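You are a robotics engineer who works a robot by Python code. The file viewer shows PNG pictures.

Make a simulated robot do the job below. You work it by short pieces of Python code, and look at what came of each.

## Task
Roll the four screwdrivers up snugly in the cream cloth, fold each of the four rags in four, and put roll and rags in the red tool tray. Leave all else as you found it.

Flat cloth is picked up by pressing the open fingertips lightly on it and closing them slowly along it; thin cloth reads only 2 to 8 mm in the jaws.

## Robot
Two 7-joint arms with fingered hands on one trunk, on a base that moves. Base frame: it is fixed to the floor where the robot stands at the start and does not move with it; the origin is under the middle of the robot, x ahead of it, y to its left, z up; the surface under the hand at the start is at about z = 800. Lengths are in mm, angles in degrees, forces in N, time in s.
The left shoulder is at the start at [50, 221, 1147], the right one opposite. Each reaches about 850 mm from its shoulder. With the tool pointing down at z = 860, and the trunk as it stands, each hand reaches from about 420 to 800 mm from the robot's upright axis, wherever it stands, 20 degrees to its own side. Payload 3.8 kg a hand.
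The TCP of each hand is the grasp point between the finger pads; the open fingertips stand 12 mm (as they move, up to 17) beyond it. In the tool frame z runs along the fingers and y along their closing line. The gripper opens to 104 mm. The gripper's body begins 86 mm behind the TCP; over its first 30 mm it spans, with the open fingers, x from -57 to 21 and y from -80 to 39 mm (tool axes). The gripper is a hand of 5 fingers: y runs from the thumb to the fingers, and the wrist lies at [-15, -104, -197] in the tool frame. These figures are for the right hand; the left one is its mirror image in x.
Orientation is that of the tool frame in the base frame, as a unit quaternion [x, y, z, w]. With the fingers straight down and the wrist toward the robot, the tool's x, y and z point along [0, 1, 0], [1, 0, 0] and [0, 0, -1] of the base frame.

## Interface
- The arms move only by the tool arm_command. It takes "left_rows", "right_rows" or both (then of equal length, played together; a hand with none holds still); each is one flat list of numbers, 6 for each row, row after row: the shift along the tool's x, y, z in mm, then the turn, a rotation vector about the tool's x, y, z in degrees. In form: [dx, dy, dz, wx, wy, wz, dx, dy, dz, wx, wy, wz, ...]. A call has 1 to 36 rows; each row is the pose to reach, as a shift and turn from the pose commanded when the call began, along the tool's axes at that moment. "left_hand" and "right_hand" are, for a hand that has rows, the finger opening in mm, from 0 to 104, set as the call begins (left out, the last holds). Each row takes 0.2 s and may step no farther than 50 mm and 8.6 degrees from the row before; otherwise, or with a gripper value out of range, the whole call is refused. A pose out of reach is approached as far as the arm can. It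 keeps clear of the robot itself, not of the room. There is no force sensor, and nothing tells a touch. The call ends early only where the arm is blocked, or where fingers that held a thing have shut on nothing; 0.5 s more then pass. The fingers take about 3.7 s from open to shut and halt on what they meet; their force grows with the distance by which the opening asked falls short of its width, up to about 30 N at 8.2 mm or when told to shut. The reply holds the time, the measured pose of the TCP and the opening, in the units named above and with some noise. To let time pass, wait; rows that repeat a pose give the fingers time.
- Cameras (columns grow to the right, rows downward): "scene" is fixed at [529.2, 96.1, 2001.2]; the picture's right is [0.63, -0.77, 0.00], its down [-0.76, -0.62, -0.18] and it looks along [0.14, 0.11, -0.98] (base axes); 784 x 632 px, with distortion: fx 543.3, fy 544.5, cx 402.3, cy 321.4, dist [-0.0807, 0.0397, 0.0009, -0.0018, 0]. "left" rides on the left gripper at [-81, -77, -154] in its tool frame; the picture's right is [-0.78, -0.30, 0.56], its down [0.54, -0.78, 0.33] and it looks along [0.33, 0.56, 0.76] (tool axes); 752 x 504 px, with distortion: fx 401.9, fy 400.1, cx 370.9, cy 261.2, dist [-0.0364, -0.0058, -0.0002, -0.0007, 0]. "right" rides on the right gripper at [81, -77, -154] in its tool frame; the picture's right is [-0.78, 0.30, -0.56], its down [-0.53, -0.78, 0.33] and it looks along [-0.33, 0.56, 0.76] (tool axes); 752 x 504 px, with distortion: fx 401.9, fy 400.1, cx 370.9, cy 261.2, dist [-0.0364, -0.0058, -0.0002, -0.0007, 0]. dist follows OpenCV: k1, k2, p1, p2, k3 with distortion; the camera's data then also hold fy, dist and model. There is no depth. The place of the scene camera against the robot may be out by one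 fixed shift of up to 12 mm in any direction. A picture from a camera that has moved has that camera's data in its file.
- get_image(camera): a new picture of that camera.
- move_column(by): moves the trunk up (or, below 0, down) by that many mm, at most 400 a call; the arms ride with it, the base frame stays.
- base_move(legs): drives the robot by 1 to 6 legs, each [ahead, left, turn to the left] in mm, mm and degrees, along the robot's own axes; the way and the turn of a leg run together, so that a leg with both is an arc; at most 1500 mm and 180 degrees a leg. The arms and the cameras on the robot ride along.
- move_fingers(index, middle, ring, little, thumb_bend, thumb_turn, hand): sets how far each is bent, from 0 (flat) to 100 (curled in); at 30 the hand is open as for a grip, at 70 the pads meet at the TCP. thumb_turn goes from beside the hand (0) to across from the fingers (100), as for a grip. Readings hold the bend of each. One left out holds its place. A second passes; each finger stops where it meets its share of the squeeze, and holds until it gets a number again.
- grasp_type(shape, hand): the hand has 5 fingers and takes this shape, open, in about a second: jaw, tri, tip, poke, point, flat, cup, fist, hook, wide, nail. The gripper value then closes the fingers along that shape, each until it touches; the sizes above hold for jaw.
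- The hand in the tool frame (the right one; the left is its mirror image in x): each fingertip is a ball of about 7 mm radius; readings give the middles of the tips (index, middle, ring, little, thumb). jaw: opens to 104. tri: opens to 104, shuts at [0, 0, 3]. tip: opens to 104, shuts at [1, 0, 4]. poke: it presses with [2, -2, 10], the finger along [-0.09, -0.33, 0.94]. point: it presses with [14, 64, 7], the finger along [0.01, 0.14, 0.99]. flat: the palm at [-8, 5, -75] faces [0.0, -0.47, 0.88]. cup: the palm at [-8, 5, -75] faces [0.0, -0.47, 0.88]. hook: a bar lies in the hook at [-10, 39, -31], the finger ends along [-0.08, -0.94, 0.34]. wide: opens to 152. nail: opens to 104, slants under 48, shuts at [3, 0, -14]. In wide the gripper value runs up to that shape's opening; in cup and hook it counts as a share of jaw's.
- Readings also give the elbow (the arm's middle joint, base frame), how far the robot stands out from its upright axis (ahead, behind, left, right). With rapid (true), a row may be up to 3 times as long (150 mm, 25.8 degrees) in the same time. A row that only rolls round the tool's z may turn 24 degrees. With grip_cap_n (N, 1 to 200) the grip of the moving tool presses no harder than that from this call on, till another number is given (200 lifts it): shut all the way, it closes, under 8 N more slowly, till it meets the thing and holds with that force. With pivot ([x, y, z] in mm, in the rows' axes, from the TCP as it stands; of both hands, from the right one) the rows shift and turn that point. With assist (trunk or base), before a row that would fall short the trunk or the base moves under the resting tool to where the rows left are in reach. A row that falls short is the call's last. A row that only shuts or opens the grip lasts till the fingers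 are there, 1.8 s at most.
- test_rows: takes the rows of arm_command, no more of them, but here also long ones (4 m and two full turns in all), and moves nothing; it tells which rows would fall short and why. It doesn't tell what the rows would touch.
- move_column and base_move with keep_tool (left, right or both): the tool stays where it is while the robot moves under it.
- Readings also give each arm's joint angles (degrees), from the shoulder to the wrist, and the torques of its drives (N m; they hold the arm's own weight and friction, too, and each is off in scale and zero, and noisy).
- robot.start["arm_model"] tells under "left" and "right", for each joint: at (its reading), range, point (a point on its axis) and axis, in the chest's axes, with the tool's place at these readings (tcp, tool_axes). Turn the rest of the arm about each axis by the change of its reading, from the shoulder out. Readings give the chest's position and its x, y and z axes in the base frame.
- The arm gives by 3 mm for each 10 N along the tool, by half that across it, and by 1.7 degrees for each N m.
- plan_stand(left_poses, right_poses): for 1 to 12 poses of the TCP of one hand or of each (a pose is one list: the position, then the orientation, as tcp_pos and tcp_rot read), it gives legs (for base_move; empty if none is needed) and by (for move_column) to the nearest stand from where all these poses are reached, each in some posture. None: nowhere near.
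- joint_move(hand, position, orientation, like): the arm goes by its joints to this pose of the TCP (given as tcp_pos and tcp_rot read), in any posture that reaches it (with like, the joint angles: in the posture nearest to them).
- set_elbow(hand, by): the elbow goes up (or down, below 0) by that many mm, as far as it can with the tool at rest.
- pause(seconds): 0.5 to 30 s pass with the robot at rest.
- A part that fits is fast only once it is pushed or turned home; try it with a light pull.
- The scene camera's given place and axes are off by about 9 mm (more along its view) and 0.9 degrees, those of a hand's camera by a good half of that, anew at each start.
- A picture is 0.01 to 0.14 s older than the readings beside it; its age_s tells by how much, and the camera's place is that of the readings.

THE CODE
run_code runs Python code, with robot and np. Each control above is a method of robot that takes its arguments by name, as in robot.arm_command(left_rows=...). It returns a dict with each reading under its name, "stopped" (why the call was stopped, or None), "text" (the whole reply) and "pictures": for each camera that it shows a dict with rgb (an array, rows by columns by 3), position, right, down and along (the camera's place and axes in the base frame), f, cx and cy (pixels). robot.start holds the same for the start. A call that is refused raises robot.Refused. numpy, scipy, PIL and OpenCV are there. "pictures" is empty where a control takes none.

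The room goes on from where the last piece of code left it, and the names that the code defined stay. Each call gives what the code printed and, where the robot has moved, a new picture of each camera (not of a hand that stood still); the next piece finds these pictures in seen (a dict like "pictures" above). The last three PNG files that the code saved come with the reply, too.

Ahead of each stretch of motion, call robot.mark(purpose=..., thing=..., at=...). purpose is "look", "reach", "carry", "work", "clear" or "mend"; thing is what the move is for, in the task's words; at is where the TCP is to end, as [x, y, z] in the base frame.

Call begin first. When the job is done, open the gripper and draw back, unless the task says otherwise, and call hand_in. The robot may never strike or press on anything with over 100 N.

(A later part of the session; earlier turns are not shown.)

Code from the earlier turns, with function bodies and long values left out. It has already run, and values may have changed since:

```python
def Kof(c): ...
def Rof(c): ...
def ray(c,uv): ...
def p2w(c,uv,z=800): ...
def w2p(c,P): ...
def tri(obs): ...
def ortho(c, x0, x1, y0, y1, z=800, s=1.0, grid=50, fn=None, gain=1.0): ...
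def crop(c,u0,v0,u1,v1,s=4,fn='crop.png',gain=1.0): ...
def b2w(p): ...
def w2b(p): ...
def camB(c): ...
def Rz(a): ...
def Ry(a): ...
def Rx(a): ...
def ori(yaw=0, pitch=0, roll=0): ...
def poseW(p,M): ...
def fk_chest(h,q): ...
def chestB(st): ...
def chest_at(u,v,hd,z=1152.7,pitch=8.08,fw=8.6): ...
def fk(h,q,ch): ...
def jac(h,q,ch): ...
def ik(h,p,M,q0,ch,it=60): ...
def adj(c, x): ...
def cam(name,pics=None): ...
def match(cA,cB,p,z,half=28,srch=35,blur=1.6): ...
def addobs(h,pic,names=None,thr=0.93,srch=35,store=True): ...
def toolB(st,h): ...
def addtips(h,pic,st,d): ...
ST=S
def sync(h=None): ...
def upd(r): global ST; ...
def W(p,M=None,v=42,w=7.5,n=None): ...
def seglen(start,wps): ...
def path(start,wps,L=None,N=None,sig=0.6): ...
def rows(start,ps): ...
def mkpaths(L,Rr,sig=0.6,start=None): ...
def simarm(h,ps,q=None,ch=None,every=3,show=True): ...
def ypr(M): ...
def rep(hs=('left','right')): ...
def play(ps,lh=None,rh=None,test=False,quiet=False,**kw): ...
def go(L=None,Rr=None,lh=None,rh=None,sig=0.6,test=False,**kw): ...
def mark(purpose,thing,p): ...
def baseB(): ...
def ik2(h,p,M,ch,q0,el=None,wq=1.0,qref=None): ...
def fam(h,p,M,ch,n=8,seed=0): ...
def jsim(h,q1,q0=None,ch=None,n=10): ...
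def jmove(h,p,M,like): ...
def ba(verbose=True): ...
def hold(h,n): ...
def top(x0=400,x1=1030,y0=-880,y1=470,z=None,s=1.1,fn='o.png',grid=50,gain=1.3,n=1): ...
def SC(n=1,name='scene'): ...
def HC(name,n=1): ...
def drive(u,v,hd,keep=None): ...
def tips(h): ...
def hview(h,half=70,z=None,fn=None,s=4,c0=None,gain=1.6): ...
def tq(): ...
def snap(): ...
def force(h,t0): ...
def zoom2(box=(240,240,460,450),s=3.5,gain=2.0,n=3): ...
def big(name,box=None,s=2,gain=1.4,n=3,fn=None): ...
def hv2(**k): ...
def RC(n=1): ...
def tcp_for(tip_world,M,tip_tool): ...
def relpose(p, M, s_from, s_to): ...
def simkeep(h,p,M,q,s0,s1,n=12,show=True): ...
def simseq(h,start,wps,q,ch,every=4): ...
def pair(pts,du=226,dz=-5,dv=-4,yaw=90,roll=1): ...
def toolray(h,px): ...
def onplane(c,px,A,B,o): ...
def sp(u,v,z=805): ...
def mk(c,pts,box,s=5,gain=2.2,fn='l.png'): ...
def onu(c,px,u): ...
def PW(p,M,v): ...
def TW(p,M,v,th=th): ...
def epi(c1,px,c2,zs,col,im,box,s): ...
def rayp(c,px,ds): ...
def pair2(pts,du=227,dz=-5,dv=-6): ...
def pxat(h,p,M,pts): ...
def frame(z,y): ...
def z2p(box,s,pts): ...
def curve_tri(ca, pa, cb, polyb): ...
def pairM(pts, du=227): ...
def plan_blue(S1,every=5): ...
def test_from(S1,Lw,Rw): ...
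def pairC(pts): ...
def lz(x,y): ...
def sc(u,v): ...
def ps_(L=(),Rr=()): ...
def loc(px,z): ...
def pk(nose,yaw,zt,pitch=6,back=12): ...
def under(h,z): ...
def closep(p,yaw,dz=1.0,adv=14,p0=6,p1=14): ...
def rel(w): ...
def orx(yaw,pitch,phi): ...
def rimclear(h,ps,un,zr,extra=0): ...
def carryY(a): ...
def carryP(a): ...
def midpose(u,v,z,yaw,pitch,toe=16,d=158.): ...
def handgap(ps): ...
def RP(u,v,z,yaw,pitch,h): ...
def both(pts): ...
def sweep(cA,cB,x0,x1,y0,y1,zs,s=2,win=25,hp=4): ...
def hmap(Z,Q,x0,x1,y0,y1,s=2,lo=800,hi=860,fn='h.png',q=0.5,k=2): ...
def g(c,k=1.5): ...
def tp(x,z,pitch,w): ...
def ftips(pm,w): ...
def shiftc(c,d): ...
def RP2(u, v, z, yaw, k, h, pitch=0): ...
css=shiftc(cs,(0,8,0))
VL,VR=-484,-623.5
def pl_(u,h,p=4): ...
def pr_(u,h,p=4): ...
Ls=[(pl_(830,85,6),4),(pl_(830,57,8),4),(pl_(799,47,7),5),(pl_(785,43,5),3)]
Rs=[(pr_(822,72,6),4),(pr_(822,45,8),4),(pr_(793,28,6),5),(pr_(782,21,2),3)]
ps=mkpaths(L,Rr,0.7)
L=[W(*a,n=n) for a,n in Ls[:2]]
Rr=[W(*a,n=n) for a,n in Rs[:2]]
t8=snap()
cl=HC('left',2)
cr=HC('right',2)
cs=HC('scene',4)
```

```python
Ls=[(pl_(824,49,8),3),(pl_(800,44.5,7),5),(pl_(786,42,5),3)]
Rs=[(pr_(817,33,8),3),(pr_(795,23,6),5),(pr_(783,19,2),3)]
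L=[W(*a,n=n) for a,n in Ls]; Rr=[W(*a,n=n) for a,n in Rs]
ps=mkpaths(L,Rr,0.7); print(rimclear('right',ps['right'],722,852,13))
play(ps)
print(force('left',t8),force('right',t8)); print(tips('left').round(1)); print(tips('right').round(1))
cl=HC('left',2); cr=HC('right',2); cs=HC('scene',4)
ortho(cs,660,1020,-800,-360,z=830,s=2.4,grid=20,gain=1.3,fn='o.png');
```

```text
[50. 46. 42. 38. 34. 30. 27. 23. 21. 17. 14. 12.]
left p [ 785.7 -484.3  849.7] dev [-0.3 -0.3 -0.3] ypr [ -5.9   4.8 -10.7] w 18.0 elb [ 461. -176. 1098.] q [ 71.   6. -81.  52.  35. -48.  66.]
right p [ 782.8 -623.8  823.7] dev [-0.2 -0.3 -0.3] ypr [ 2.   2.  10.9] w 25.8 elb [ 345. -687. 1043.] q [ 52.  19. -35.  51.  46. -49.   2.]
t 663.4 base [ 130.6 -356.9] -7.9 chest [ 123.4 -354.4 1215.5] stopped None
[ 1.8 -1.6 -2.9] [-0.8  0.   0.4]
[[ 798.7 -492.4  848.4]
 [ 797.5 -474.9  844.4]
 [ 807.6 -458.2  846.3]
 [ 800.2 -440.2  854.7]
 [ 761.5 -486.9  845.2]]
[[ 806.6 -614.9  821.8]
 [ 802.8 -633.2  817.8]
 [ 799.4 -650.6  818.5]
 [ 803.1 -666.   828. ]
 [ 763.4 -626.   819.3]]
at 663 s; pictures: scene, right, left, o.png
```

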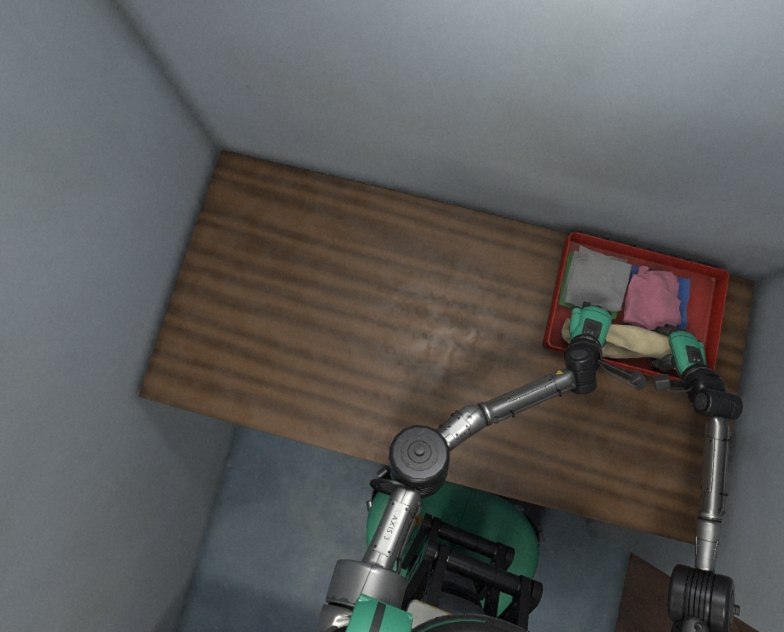

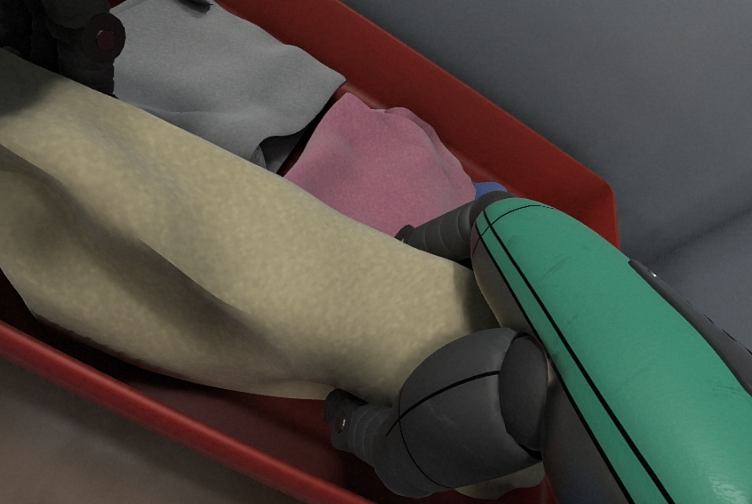

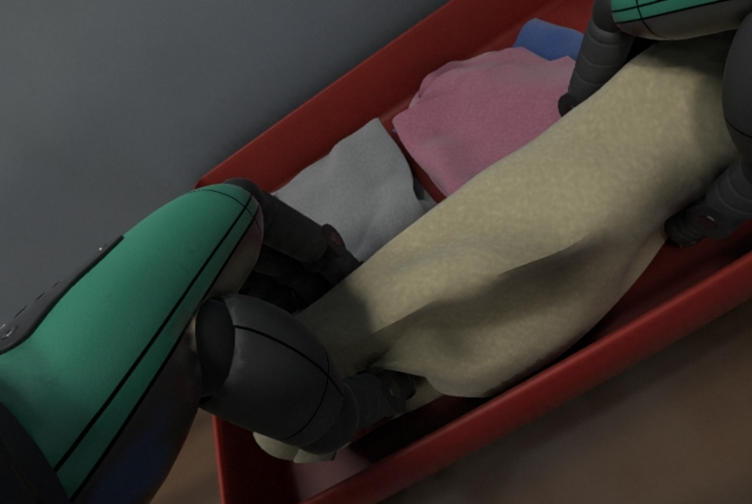

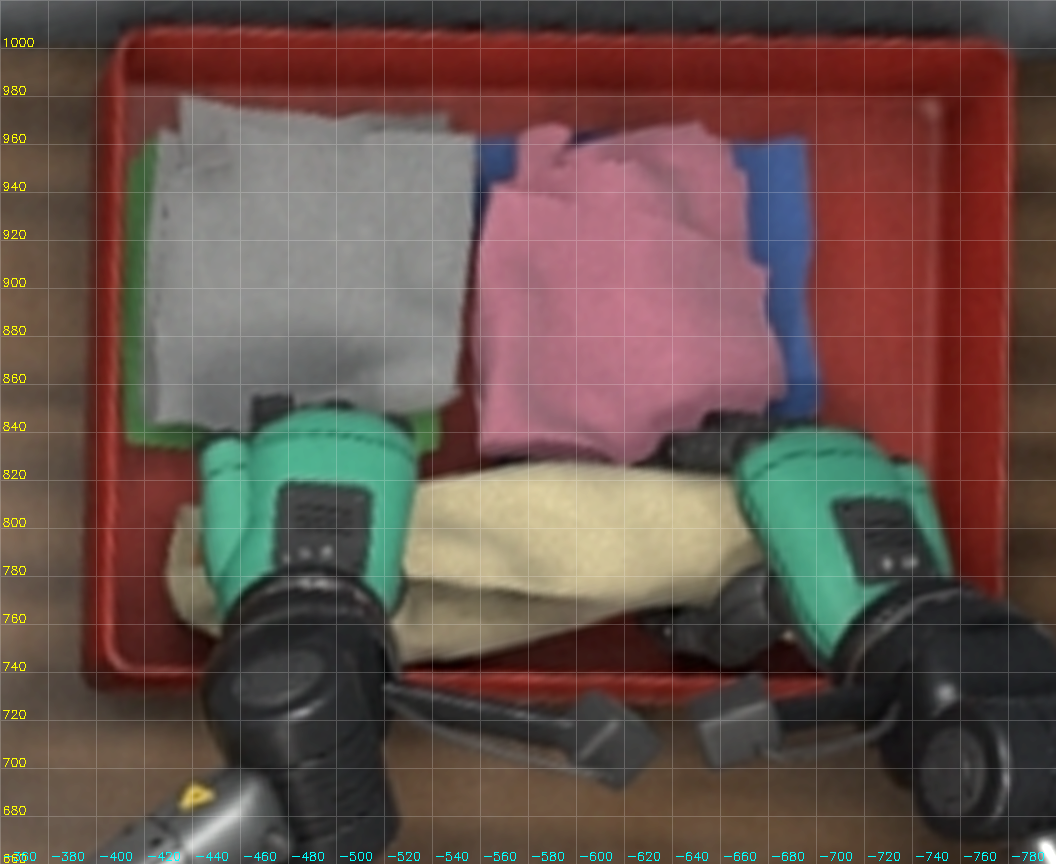

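```python
cl=HC('left',8); cr=HC('right',8); cs=HC('scene',10)
mk(cl,[],(230,300,560,504),s=3.4,gain=3.2,fn='l.png')
mk(cs,[],(550,300,610,360),s=14,gain=1.8,fn='o.png')
mk(cr,[],(0,200,560,504),s=2,gain=2.8,fn='r.png');
for z in (812,822,832): print(z,p2w(cl,np.array([[360,436.],[400,415],[440,397],[480,398],[550,358]]),z).round())
```

```text
812 [[ 762. -448.  812.]
 [ 761. -471.  812.]
 [ 759. -493.  812.]
 [ 749. -510.  812.]
 [ 749. -547.  812.]]
822 [[ 758. -452.  822.]
 [ 757. -474.  822.]
 [ 755. -495.  822.]
 [ 746. -511.  822.]
 [ 746. -546.  822.]]
832 [[ 755. -456.  832.]
 [ 754. -477.  832.]
 [ 752. -497.  832.]
 [ 743. -512.  832.]
 [ 743. -545.  832.]]
at 663 s; pictures: l.png, o.png, r.png
```

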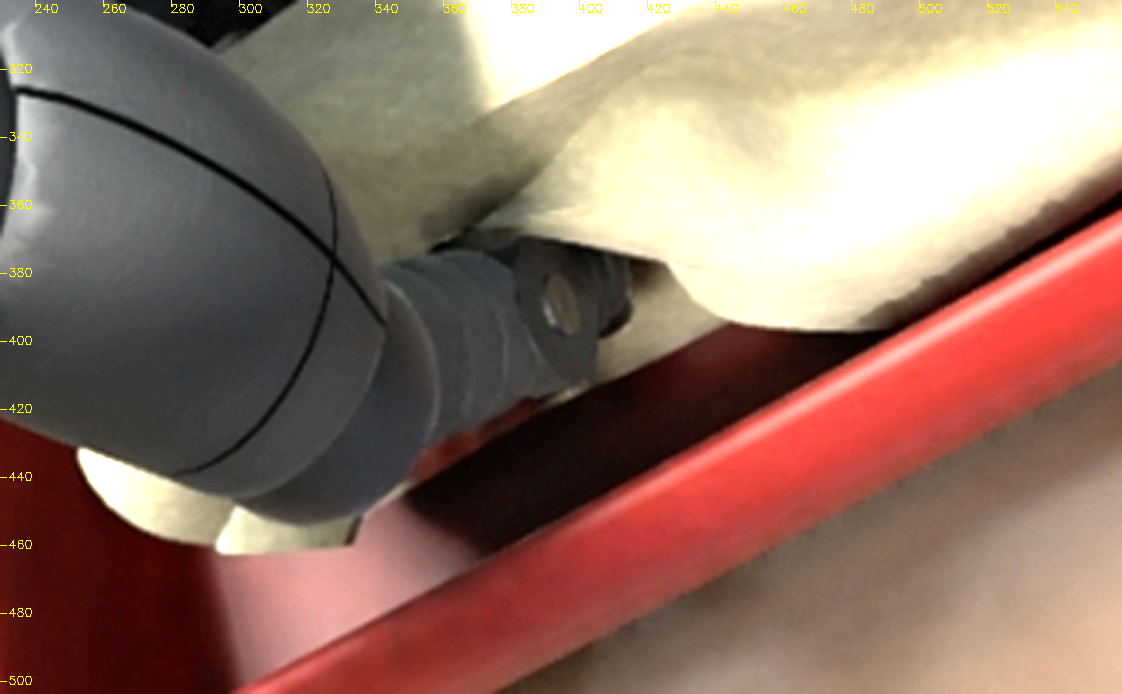

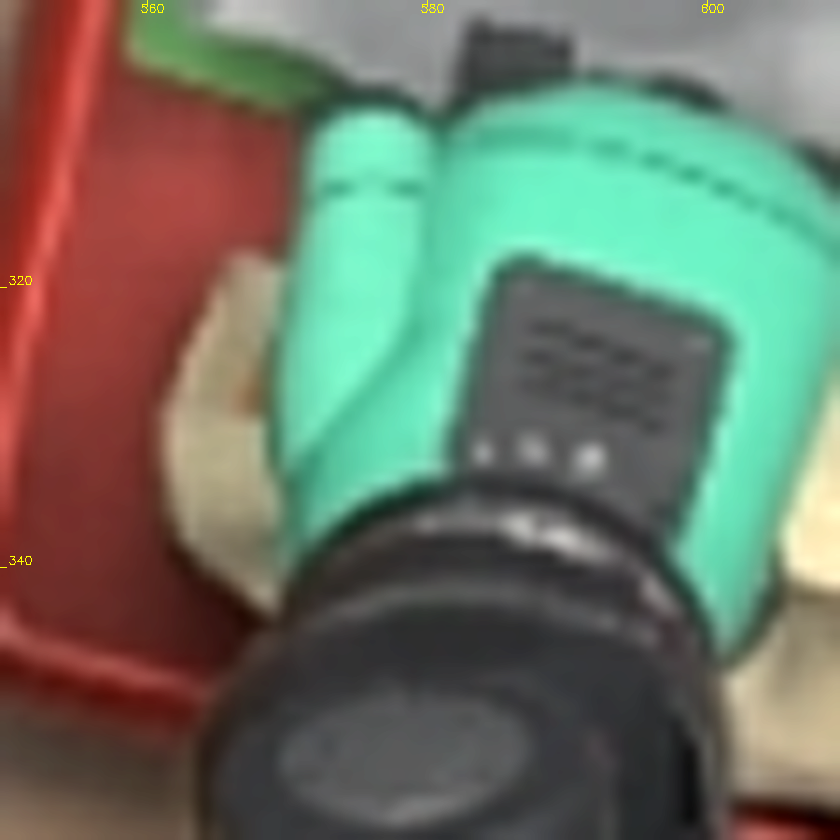

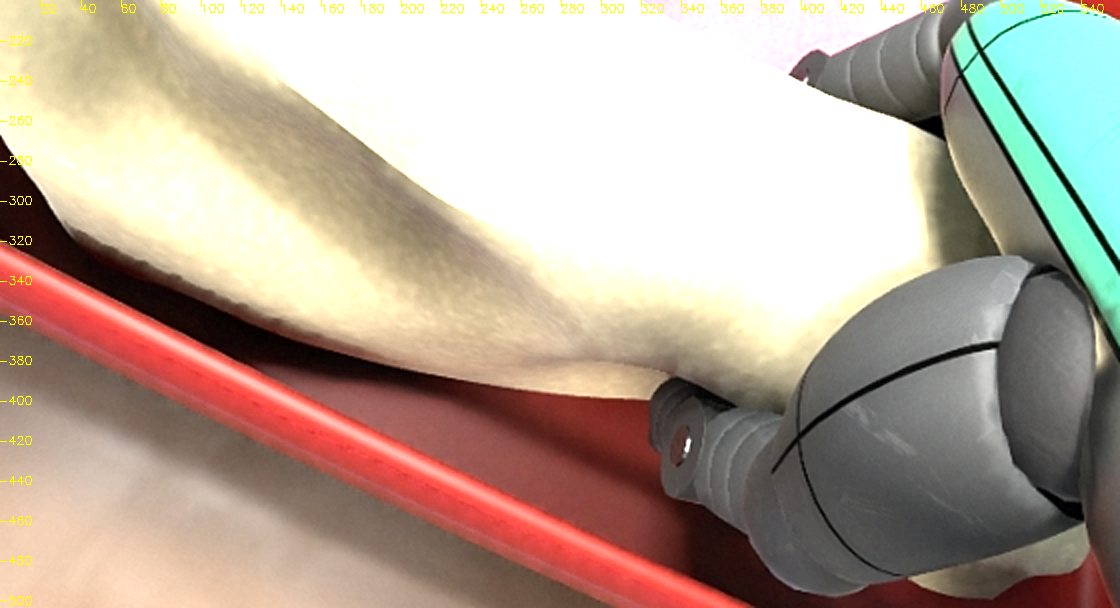

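```python
L=[W(*pl_(785,41,4),n=4),W(*pl_(785,41,4),n=4)]; Rr=[W(*pr_(782,23,0),n=4),W(*pr_(780,30,-3),n=4)]
ps=mkpaths(L,Rr,0.5); print(handgap(ps)); print(rimclear('right',ps['right'],722,852,32))
mark('clear','cream cloth roll',Rr[-1]['p'])
play(ps,lh=50,rh=64)
print(force('left',t8),force('right',t8)); print(tips('left').round(1)); print(tips('right').round(1))
cl=HC('left',2); cr=HC('right',2); cs=HC('scene',4)
ortho(cs,660,1020,-800,-360,z=830,s=2.4,grid=20,gain=1.3,fn='o.png');
```

```text
[15. 14. 14. 13. 13. 13. 13. 13. 13.]
[-2. -1. -0.  1.  2.  4.  7.  9. 10.]
left p [ 784.8 -483.7  848.9] dev [-0.2  0.3 -0.1] ypr [ -6.    3.8 -10.7] w 51.0 elb [ 460. -178. 1099.] q [ 71.   6. -81.  51.  37. -48.  65.]
right p [ 779.9 -623.7  835.2] dev [-0.1 -0.2  0.2] ypr [ 1.9 -2.8 10.9] w 66.8 elb [ 358. -682. 1057.] q [ 56.  18. -35.  47.  47. -55.   3.]
t 665.7 base [ 130.5 -356.8] -7.9 chest [ 123.  -354.3 1215.4] stopped None
[ 1.4 -1.5 -0.8] [-0.3 -0.3  1.7]
[[ 816.2 -494.   848.7]
 [ 819.  -477.5  845.5]
 [ 821.  -459.6  845.5]
 [ 823.8 -443.   855.2]
 [ 751.4 -480.6  844. ]]
[[ 818.3 -615.5  831.5]
 [ 819.4 -631.8  827.1]
 [ 819.5 -649.   827.8]
 [ 823.1 -666.9  837.2]
 [ 739.  -624.4  834.1]]
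at 666 s; pictures: scene, right, left, o.png
```

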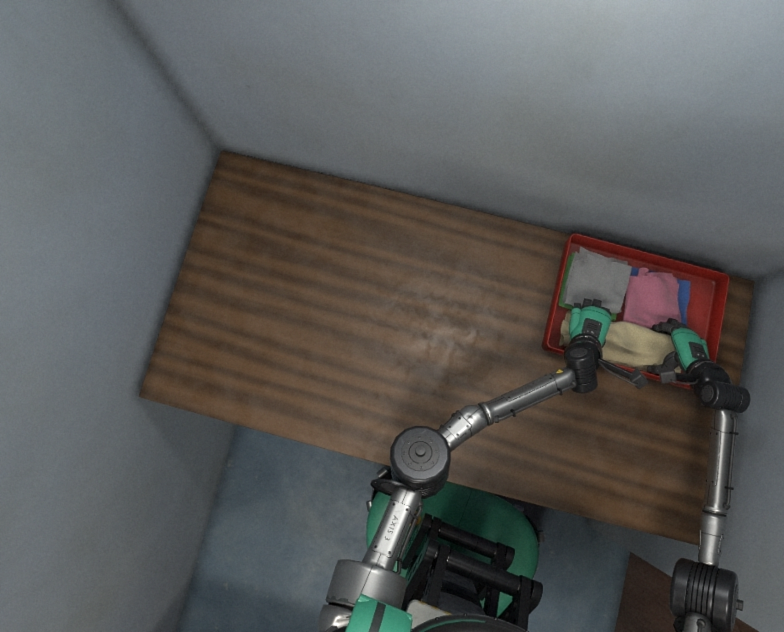

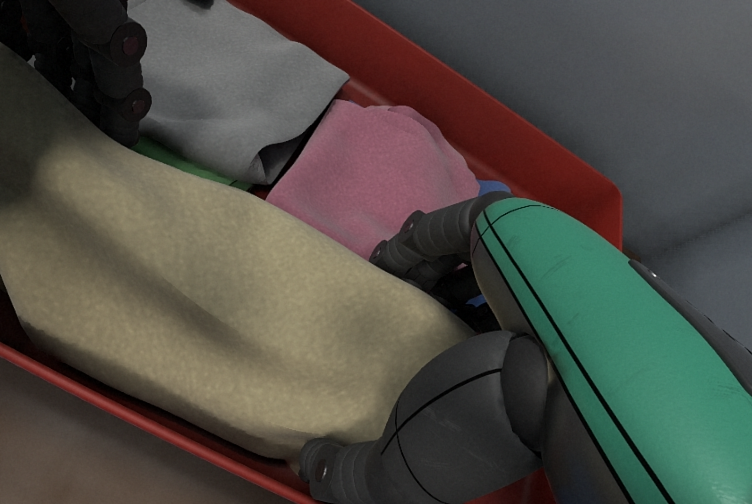

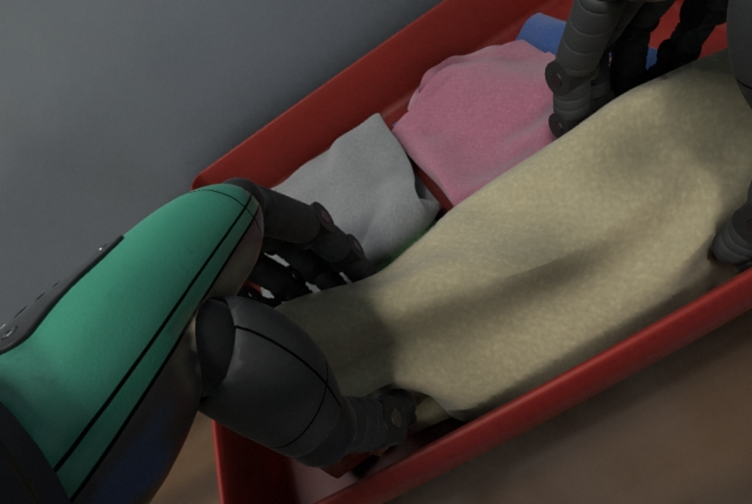

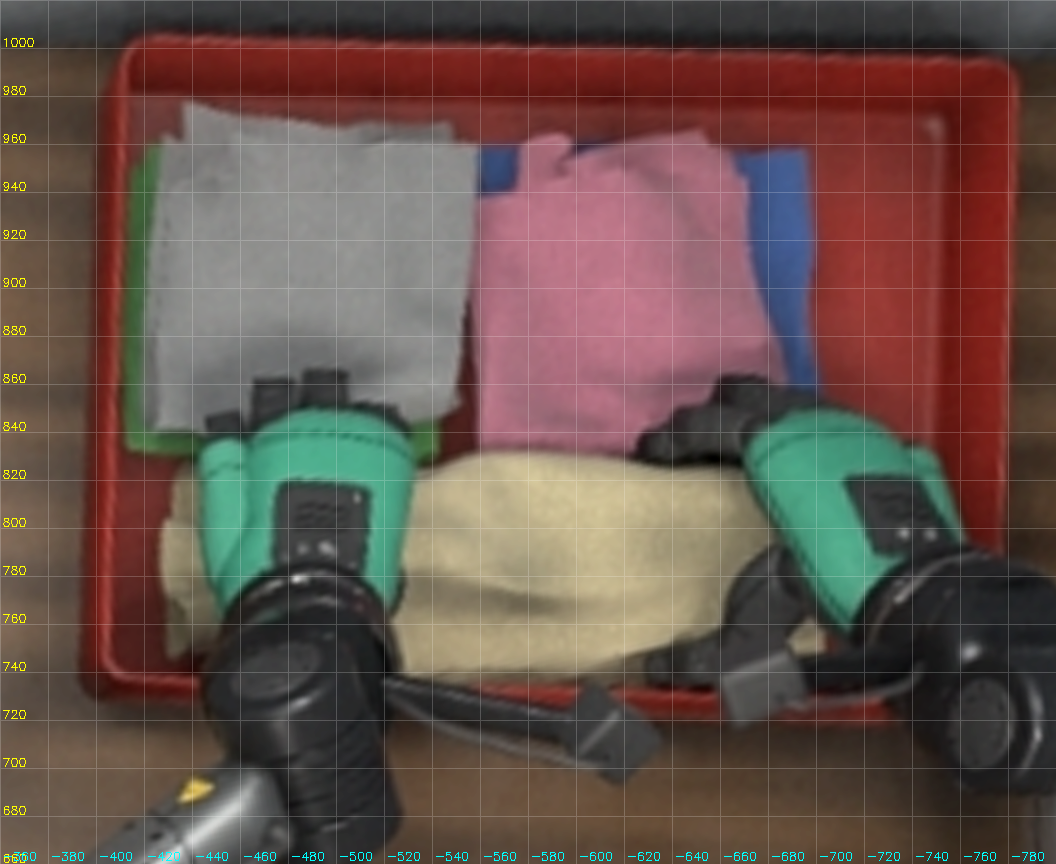

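```python
cl=HC('left',8); cr=HC('right',8)
mk(cl,[],(230,240,560,504),s=3.4,gain=3.2,fn='l.png')
mk(cr,[],(200,200,560,504),s=3,gain=2.4,fn='r.png');
```

```text
at 666 s; pictures: l.png, r.png
```

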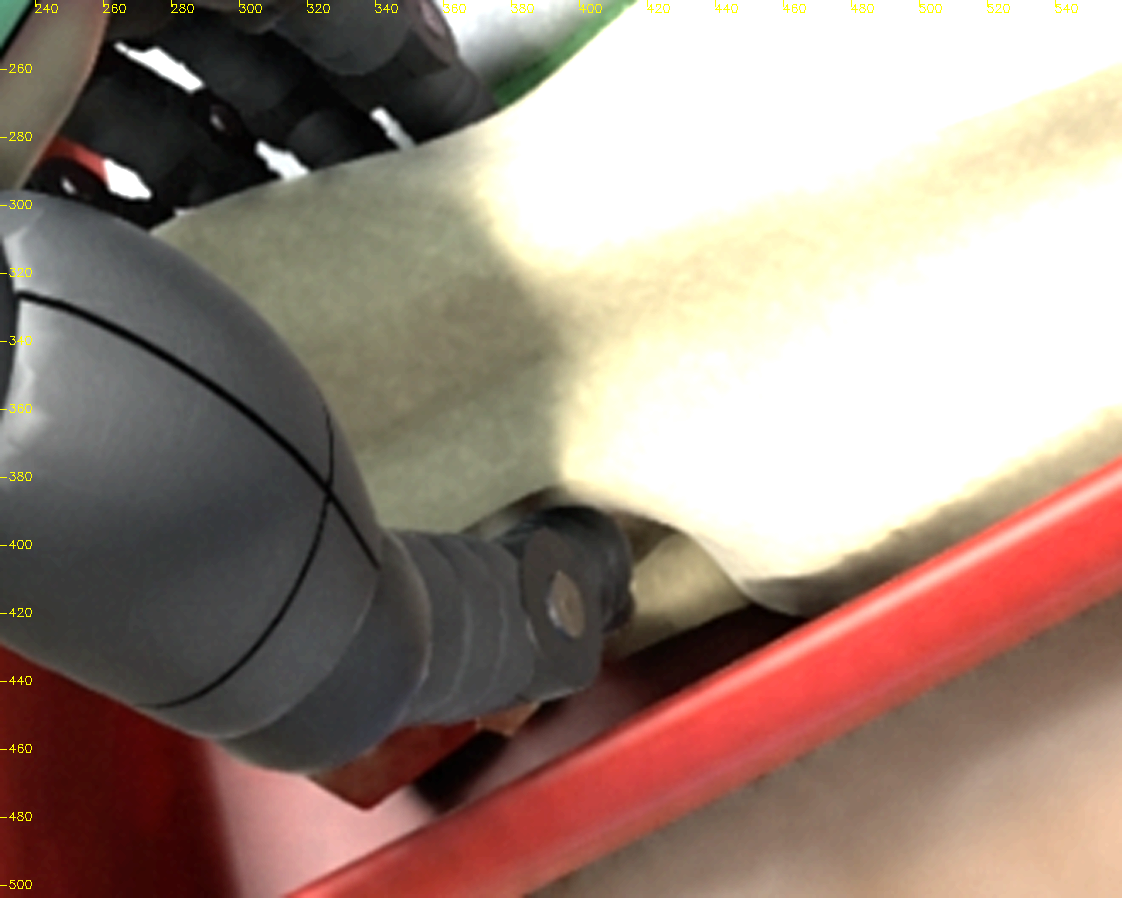

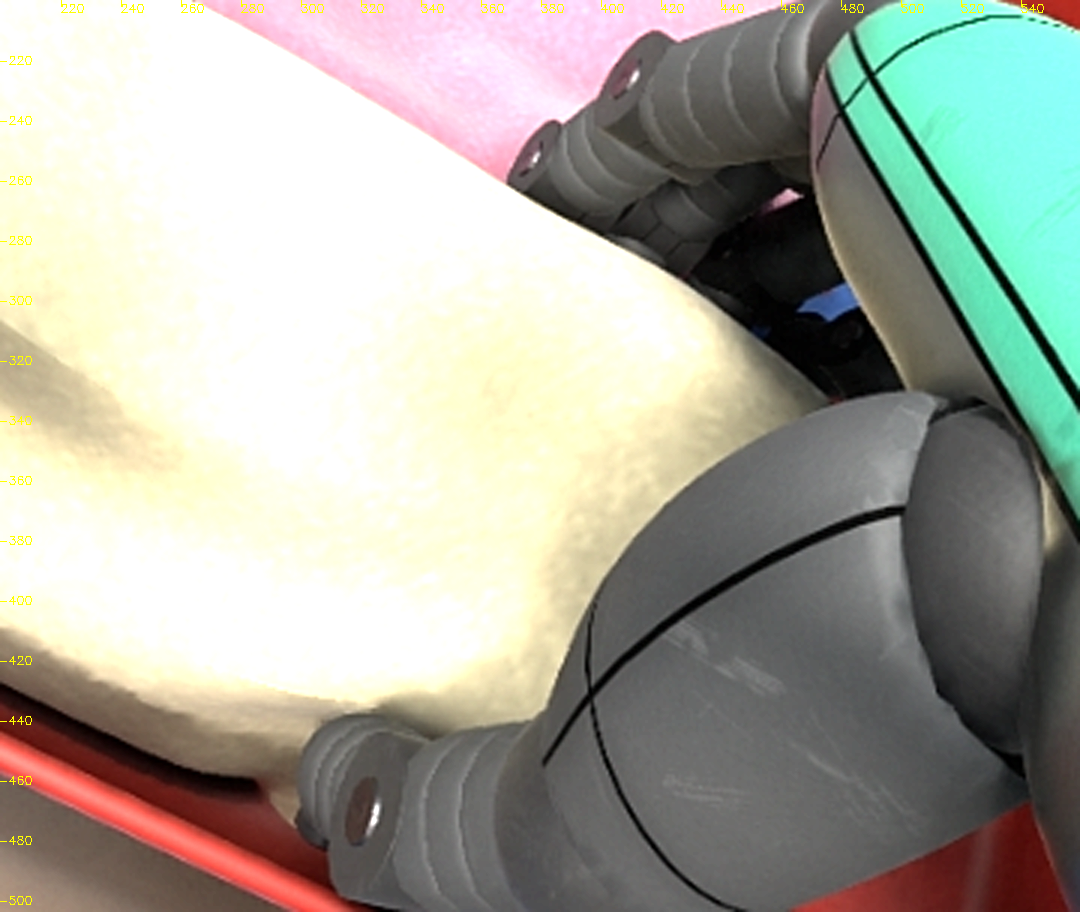

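```python
L=[W(*pl_(782,50,4),n=2),W(*pl_(782,85,4),n=3)]; Rr=[W(*pr_(780,42,-3),n=2),W(*pr_(780,85,-1),n=3)]
ps=mkpaths(L,Rr,0.6); print(handgap(ps))
mark('clear','cream cloth roll',Rr[-1]['p'])
play(ps)
cl=HC('left',5); cr=HC('right',5); cs=HC('scene',4)
ortho(cs,660,1020,-800,-360,z=830,s=2.4,grid=20,gain=1.3,fn='o.png');
mk(cl,[],(200,150,752,504),s=2,gain=2.0,fn='l.png'); mk(cr,[],(0,150,600,504),s=2,gain=1.7,fn='r.png');
```

```text
[14. 14. 14. 13. 13. 13.]
left p [ 781.7 -484.1  893. ] dev [-0.3 -0.1  0. ] ypr [ -6.    3.8 -10.7] w 51.0 elb [ 468. -164. 1112.] q [ 73.   9. -79.  59.  38. -54.  65.]
right p [ 779.5 -623.7  890.5] dev [-0.5 -0.2  0.5] ypr [ 1.9 -1.1 10.8] w 64.0 elb [ 352. -703. 1063.] q [ 57.  22. -36.  58.  47. -61.   8.]
t 667.8 base [ 130.6 -356.9] -7.9 chest [ 123.5 -354.2 1214.5] stopped None
at 668 s; pictures: scene, right, left, o.png, l.png, r.png
```

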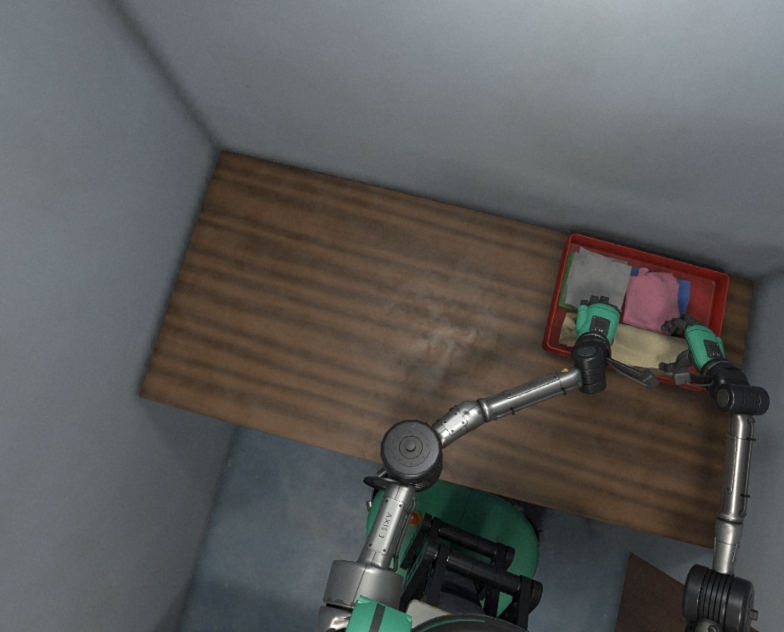

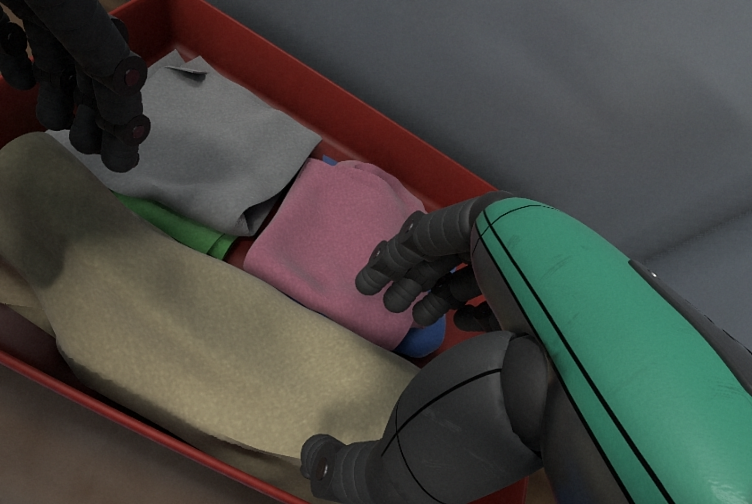

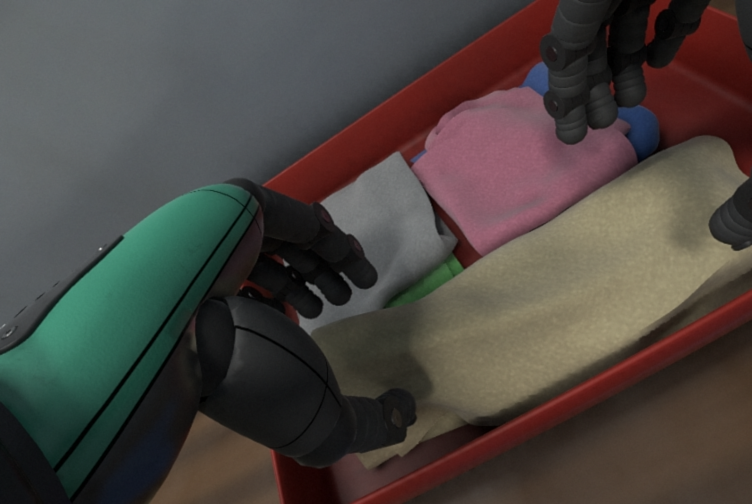

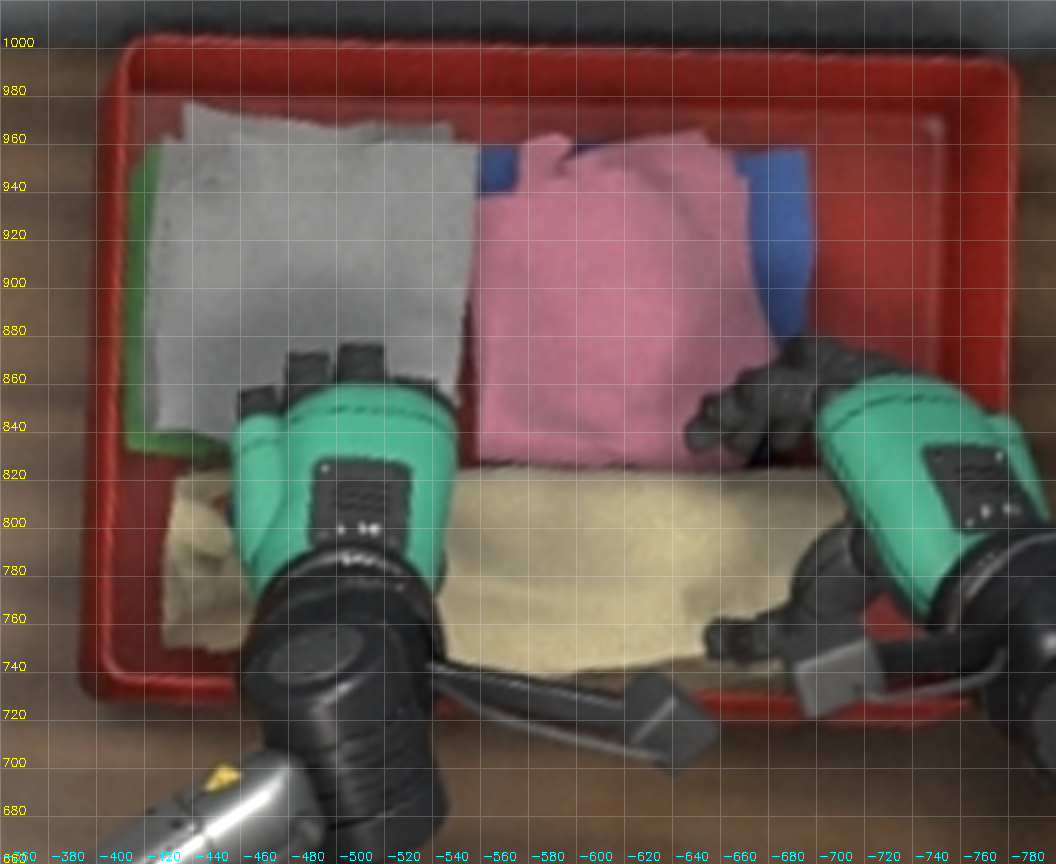

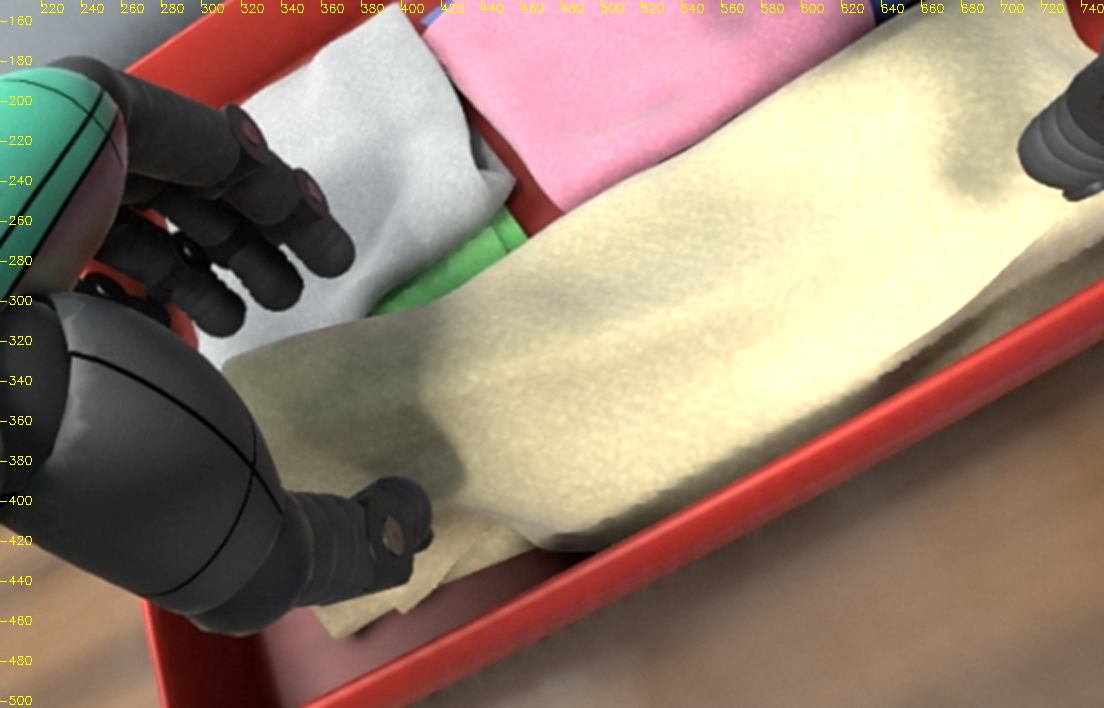

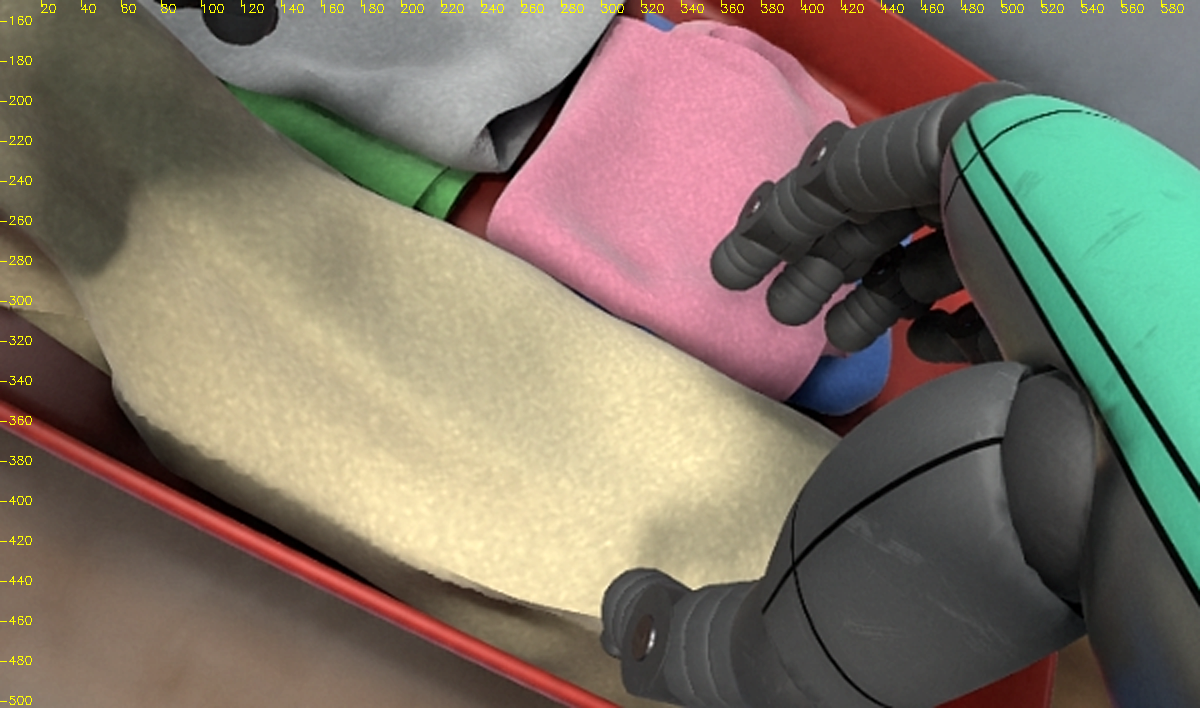

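```python
clA,crA=cl,cr
L=[W((778,-470,925),ori(-5,5,-9),n=2),W((735,-405,950),ori(-3,6,-6),n=4)]
Rr=[W((776,-625,922),ori(2,1,9),n=2),W((735,-628,945),ori(0,5,6),n=4)]
ps=mkpaths(L,Rr,0.7); print(handgap(ps)); simarm('right',ps['right'],every=9)
mark('clear','cream cloth roll',Rr[-1]['p'])
play(ps)
cl=HC('left',5); cr=HC('right',5); cs=HC('scene',4)
mk(cl,[],(330,0,752,400),s=2.5,gain=1.9,fn='l.png'); mk(cr,[],(0,0,560,420),s=2,gain=1.7,fn='r.png');
```

```text
[13. 14. 19. 29. 39. 48. 55.]
right 0 [ 778.8 -623.9  899.5] q [ 57.  23. -36.  60.  47. -61.   9.] err 0.2 0.0 elb [ 351. -707. 1063.] wr [ 677. -678. 1092.]
right 6 [ 735. -628.  945.] q [ 49.  33. -35.  86.  40. -66.  22.] err 0.2 0.0 elb [ 307. -749. 1048.] wr [ 614. -663. 1130.]
left p [ 735.4 -404.4  949.9] dev [ 0.4  0.6 -0.1] ypr [-3.   5.9 -5.9] w 51.0 elb [ 466.  -68. 1132.] q [ 76.  28. -80.  90.  36. -70.  73.]
right p [ 734.  -627.4  945.8] dev [-1.   0.6  0.8] ypr [0.  4.8 5.9] w 64.0 elb [ 307. -748. 1047.] q [ 49.  33. -35.  86.  40. -67.  22.]
t 670.2 base [ 130.6 -356.9] -7.9 chest [ 123.5 -354.2 1214.2] stopped None
at 670 s; pictures: scene, right, left, l.png, r.png
```

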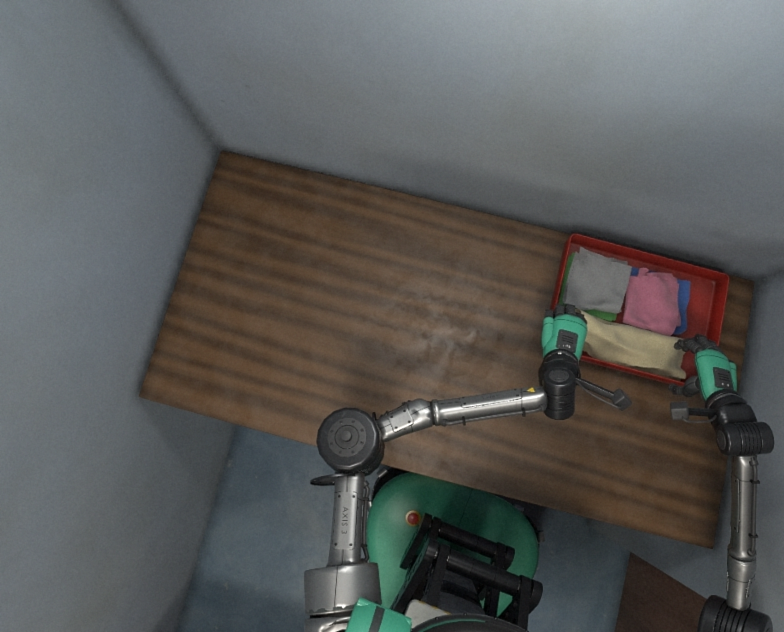

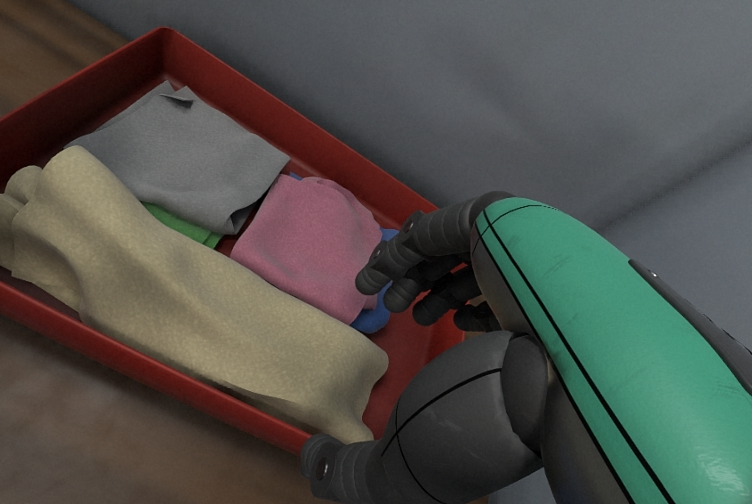

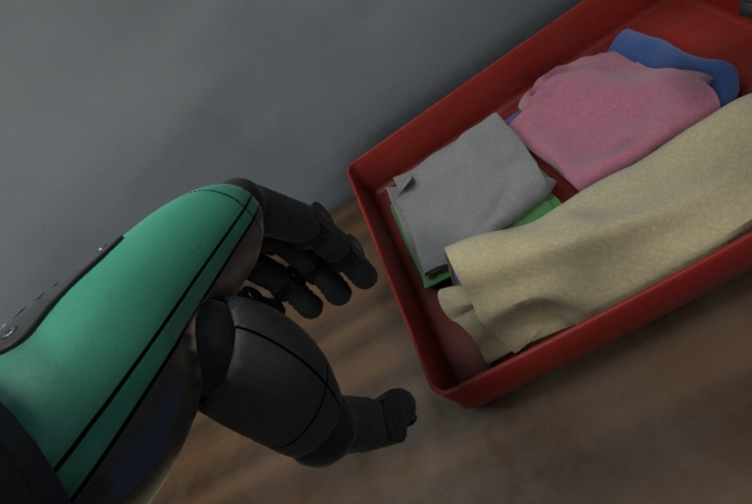

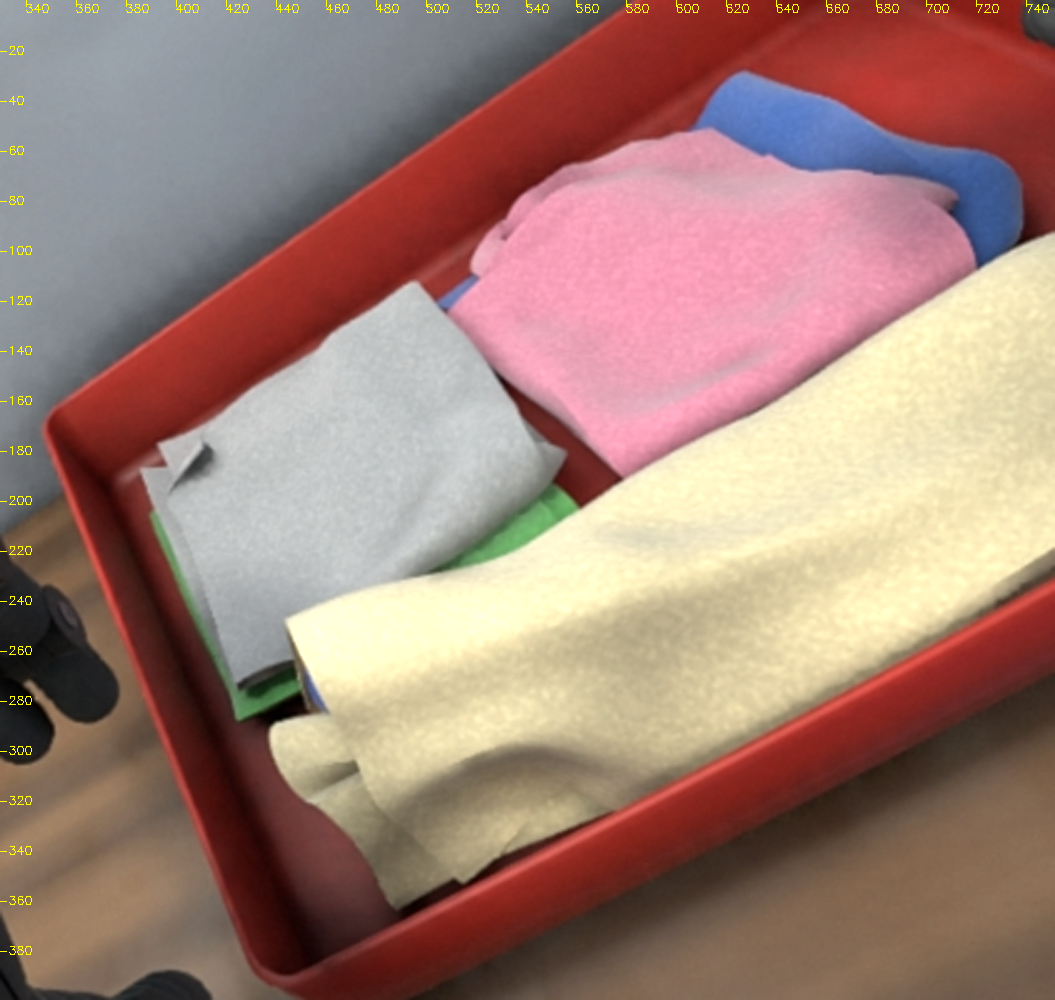

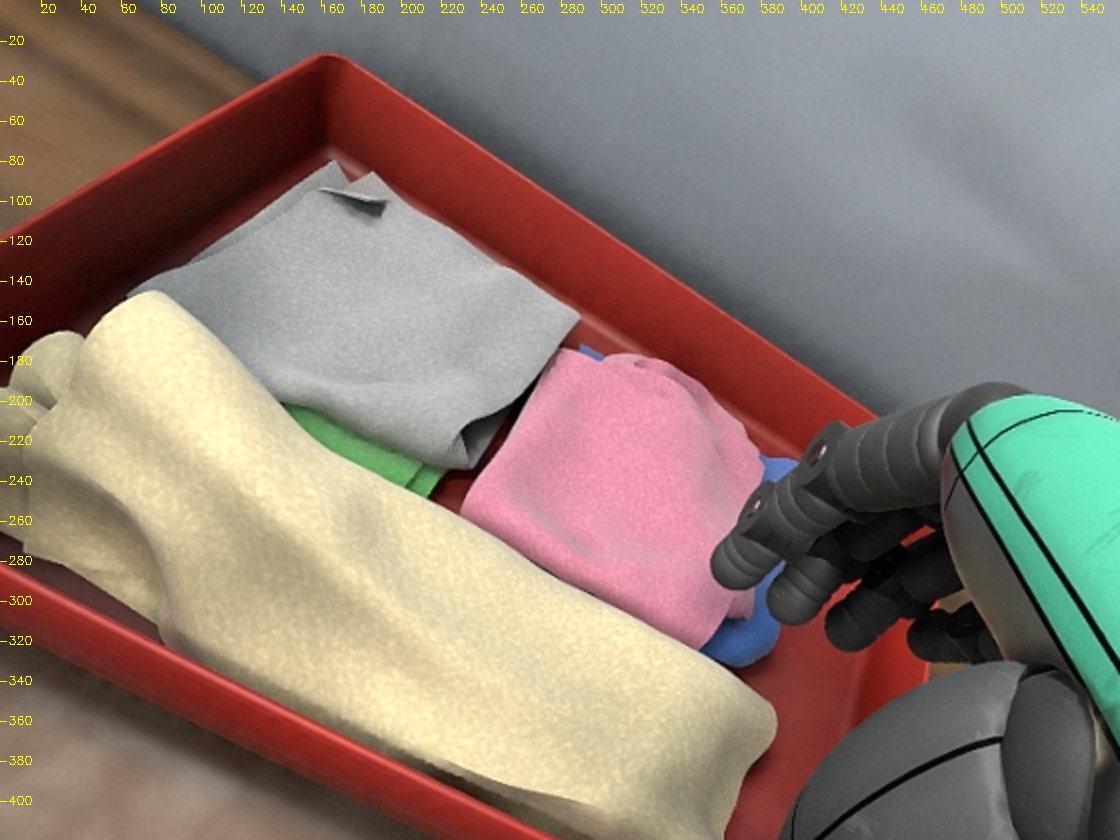

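```python
clB,crB=cl,cr
def campose(h,p,M):
    c=dict(cl if h=='left' else cr); p0,M0=toolB(ST,h); Q=M@M0.T
    c['position']=p+Q@(np.array(c['position'])-p0)
    for k in ('right','down','along'): c[k]=Q@np.array(c[k])
    return c
for p,y in (((680,-230,945),-15),((680,-230,945),-25),((660,-200,940),-25)):
    c=campose('left',np.array(p,float),ori(y,10,-3)); print(p,y,c['position'].round(),w2p(c,np.array([[790,-435,840.],[790,-600,840]])).round())
L=[W((665,-215,945),ori(-22,10,-3),v=30)]
Rr=[W((640,-560,955),ori(0,8,3),v=30)]
ps=mkpaths(L,Rr,0.8); print(handgap(ps)); simarm('right',ps['right'],every=3); simarm('left',ps['left'],every=4);
```

```text
(680, -230, 945) -15 [ 564. -273. 1086.] [[575. 117.]
 [726. -26.]]
(680, -230, 945) -25 [ 558. -252. 1086.] [[525. 124.]
 [636. -12.]]
(660, -200, 940) -25 [ 538. -222. 1081.] [[525.  91.]
 [632. -37.]]
[ 68.  86. 106. 127. 148. 169. 188. 202.]
right 0 [ 726.5 -621.9  945.9] q [ 48.  33. -35.  89.  39. -67.  23.] err 0.0 0.0 elb [ 301. -750. 1043.] wr [ 605. -657. 1130.]
right 3 [ 687.5 -594.   950. ] q [ 42.  36. -35. 102.  34. -71.  31.] err 0.0 0.0 elb [ 279. -760. 1032.] wr [ 562. -624. 1132.]
right 6 [ 648.5 -566.1  954.1] q [ 38.  38. -36. 113.  29. -75.  37.] err 0.0 0.0 elb [ 261. -765. 1024.] wr [ 519. -592. 1134.]
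right 7 [ 640. -560.  955.] q [ 37.  38. -36. 115.  28. -76.  39.] err 0.1 0.0 elb [ 257. -766. 1023.] wr [ 509. -585. 1135.]
left 0 [ 728.7 -387.9  949.6] q [ 76.  32. -80.  94.  36. -69.  72.] err 0.0 0.0 elb [ 460.  -48. 1132.] wr [ 606. -343. 1131.]
left 4 [ 690.  -282.9  946.8] q [ 73.  56. -80. 113.  40. -56.  61.] err 0.0 0.0 elb [ 397.   60. 1147.] wr [ 570. -220. 1124.]
left 7 [ 665. -215.  945.] q [ 71.  72. -81. 119.  46. -44.  50.] err 0.0 0.0 elb [ 339.  110. 1169.] wr [ 548. -140. 1120.]
at 670 s; pictures: none, as the robot has not moved
```

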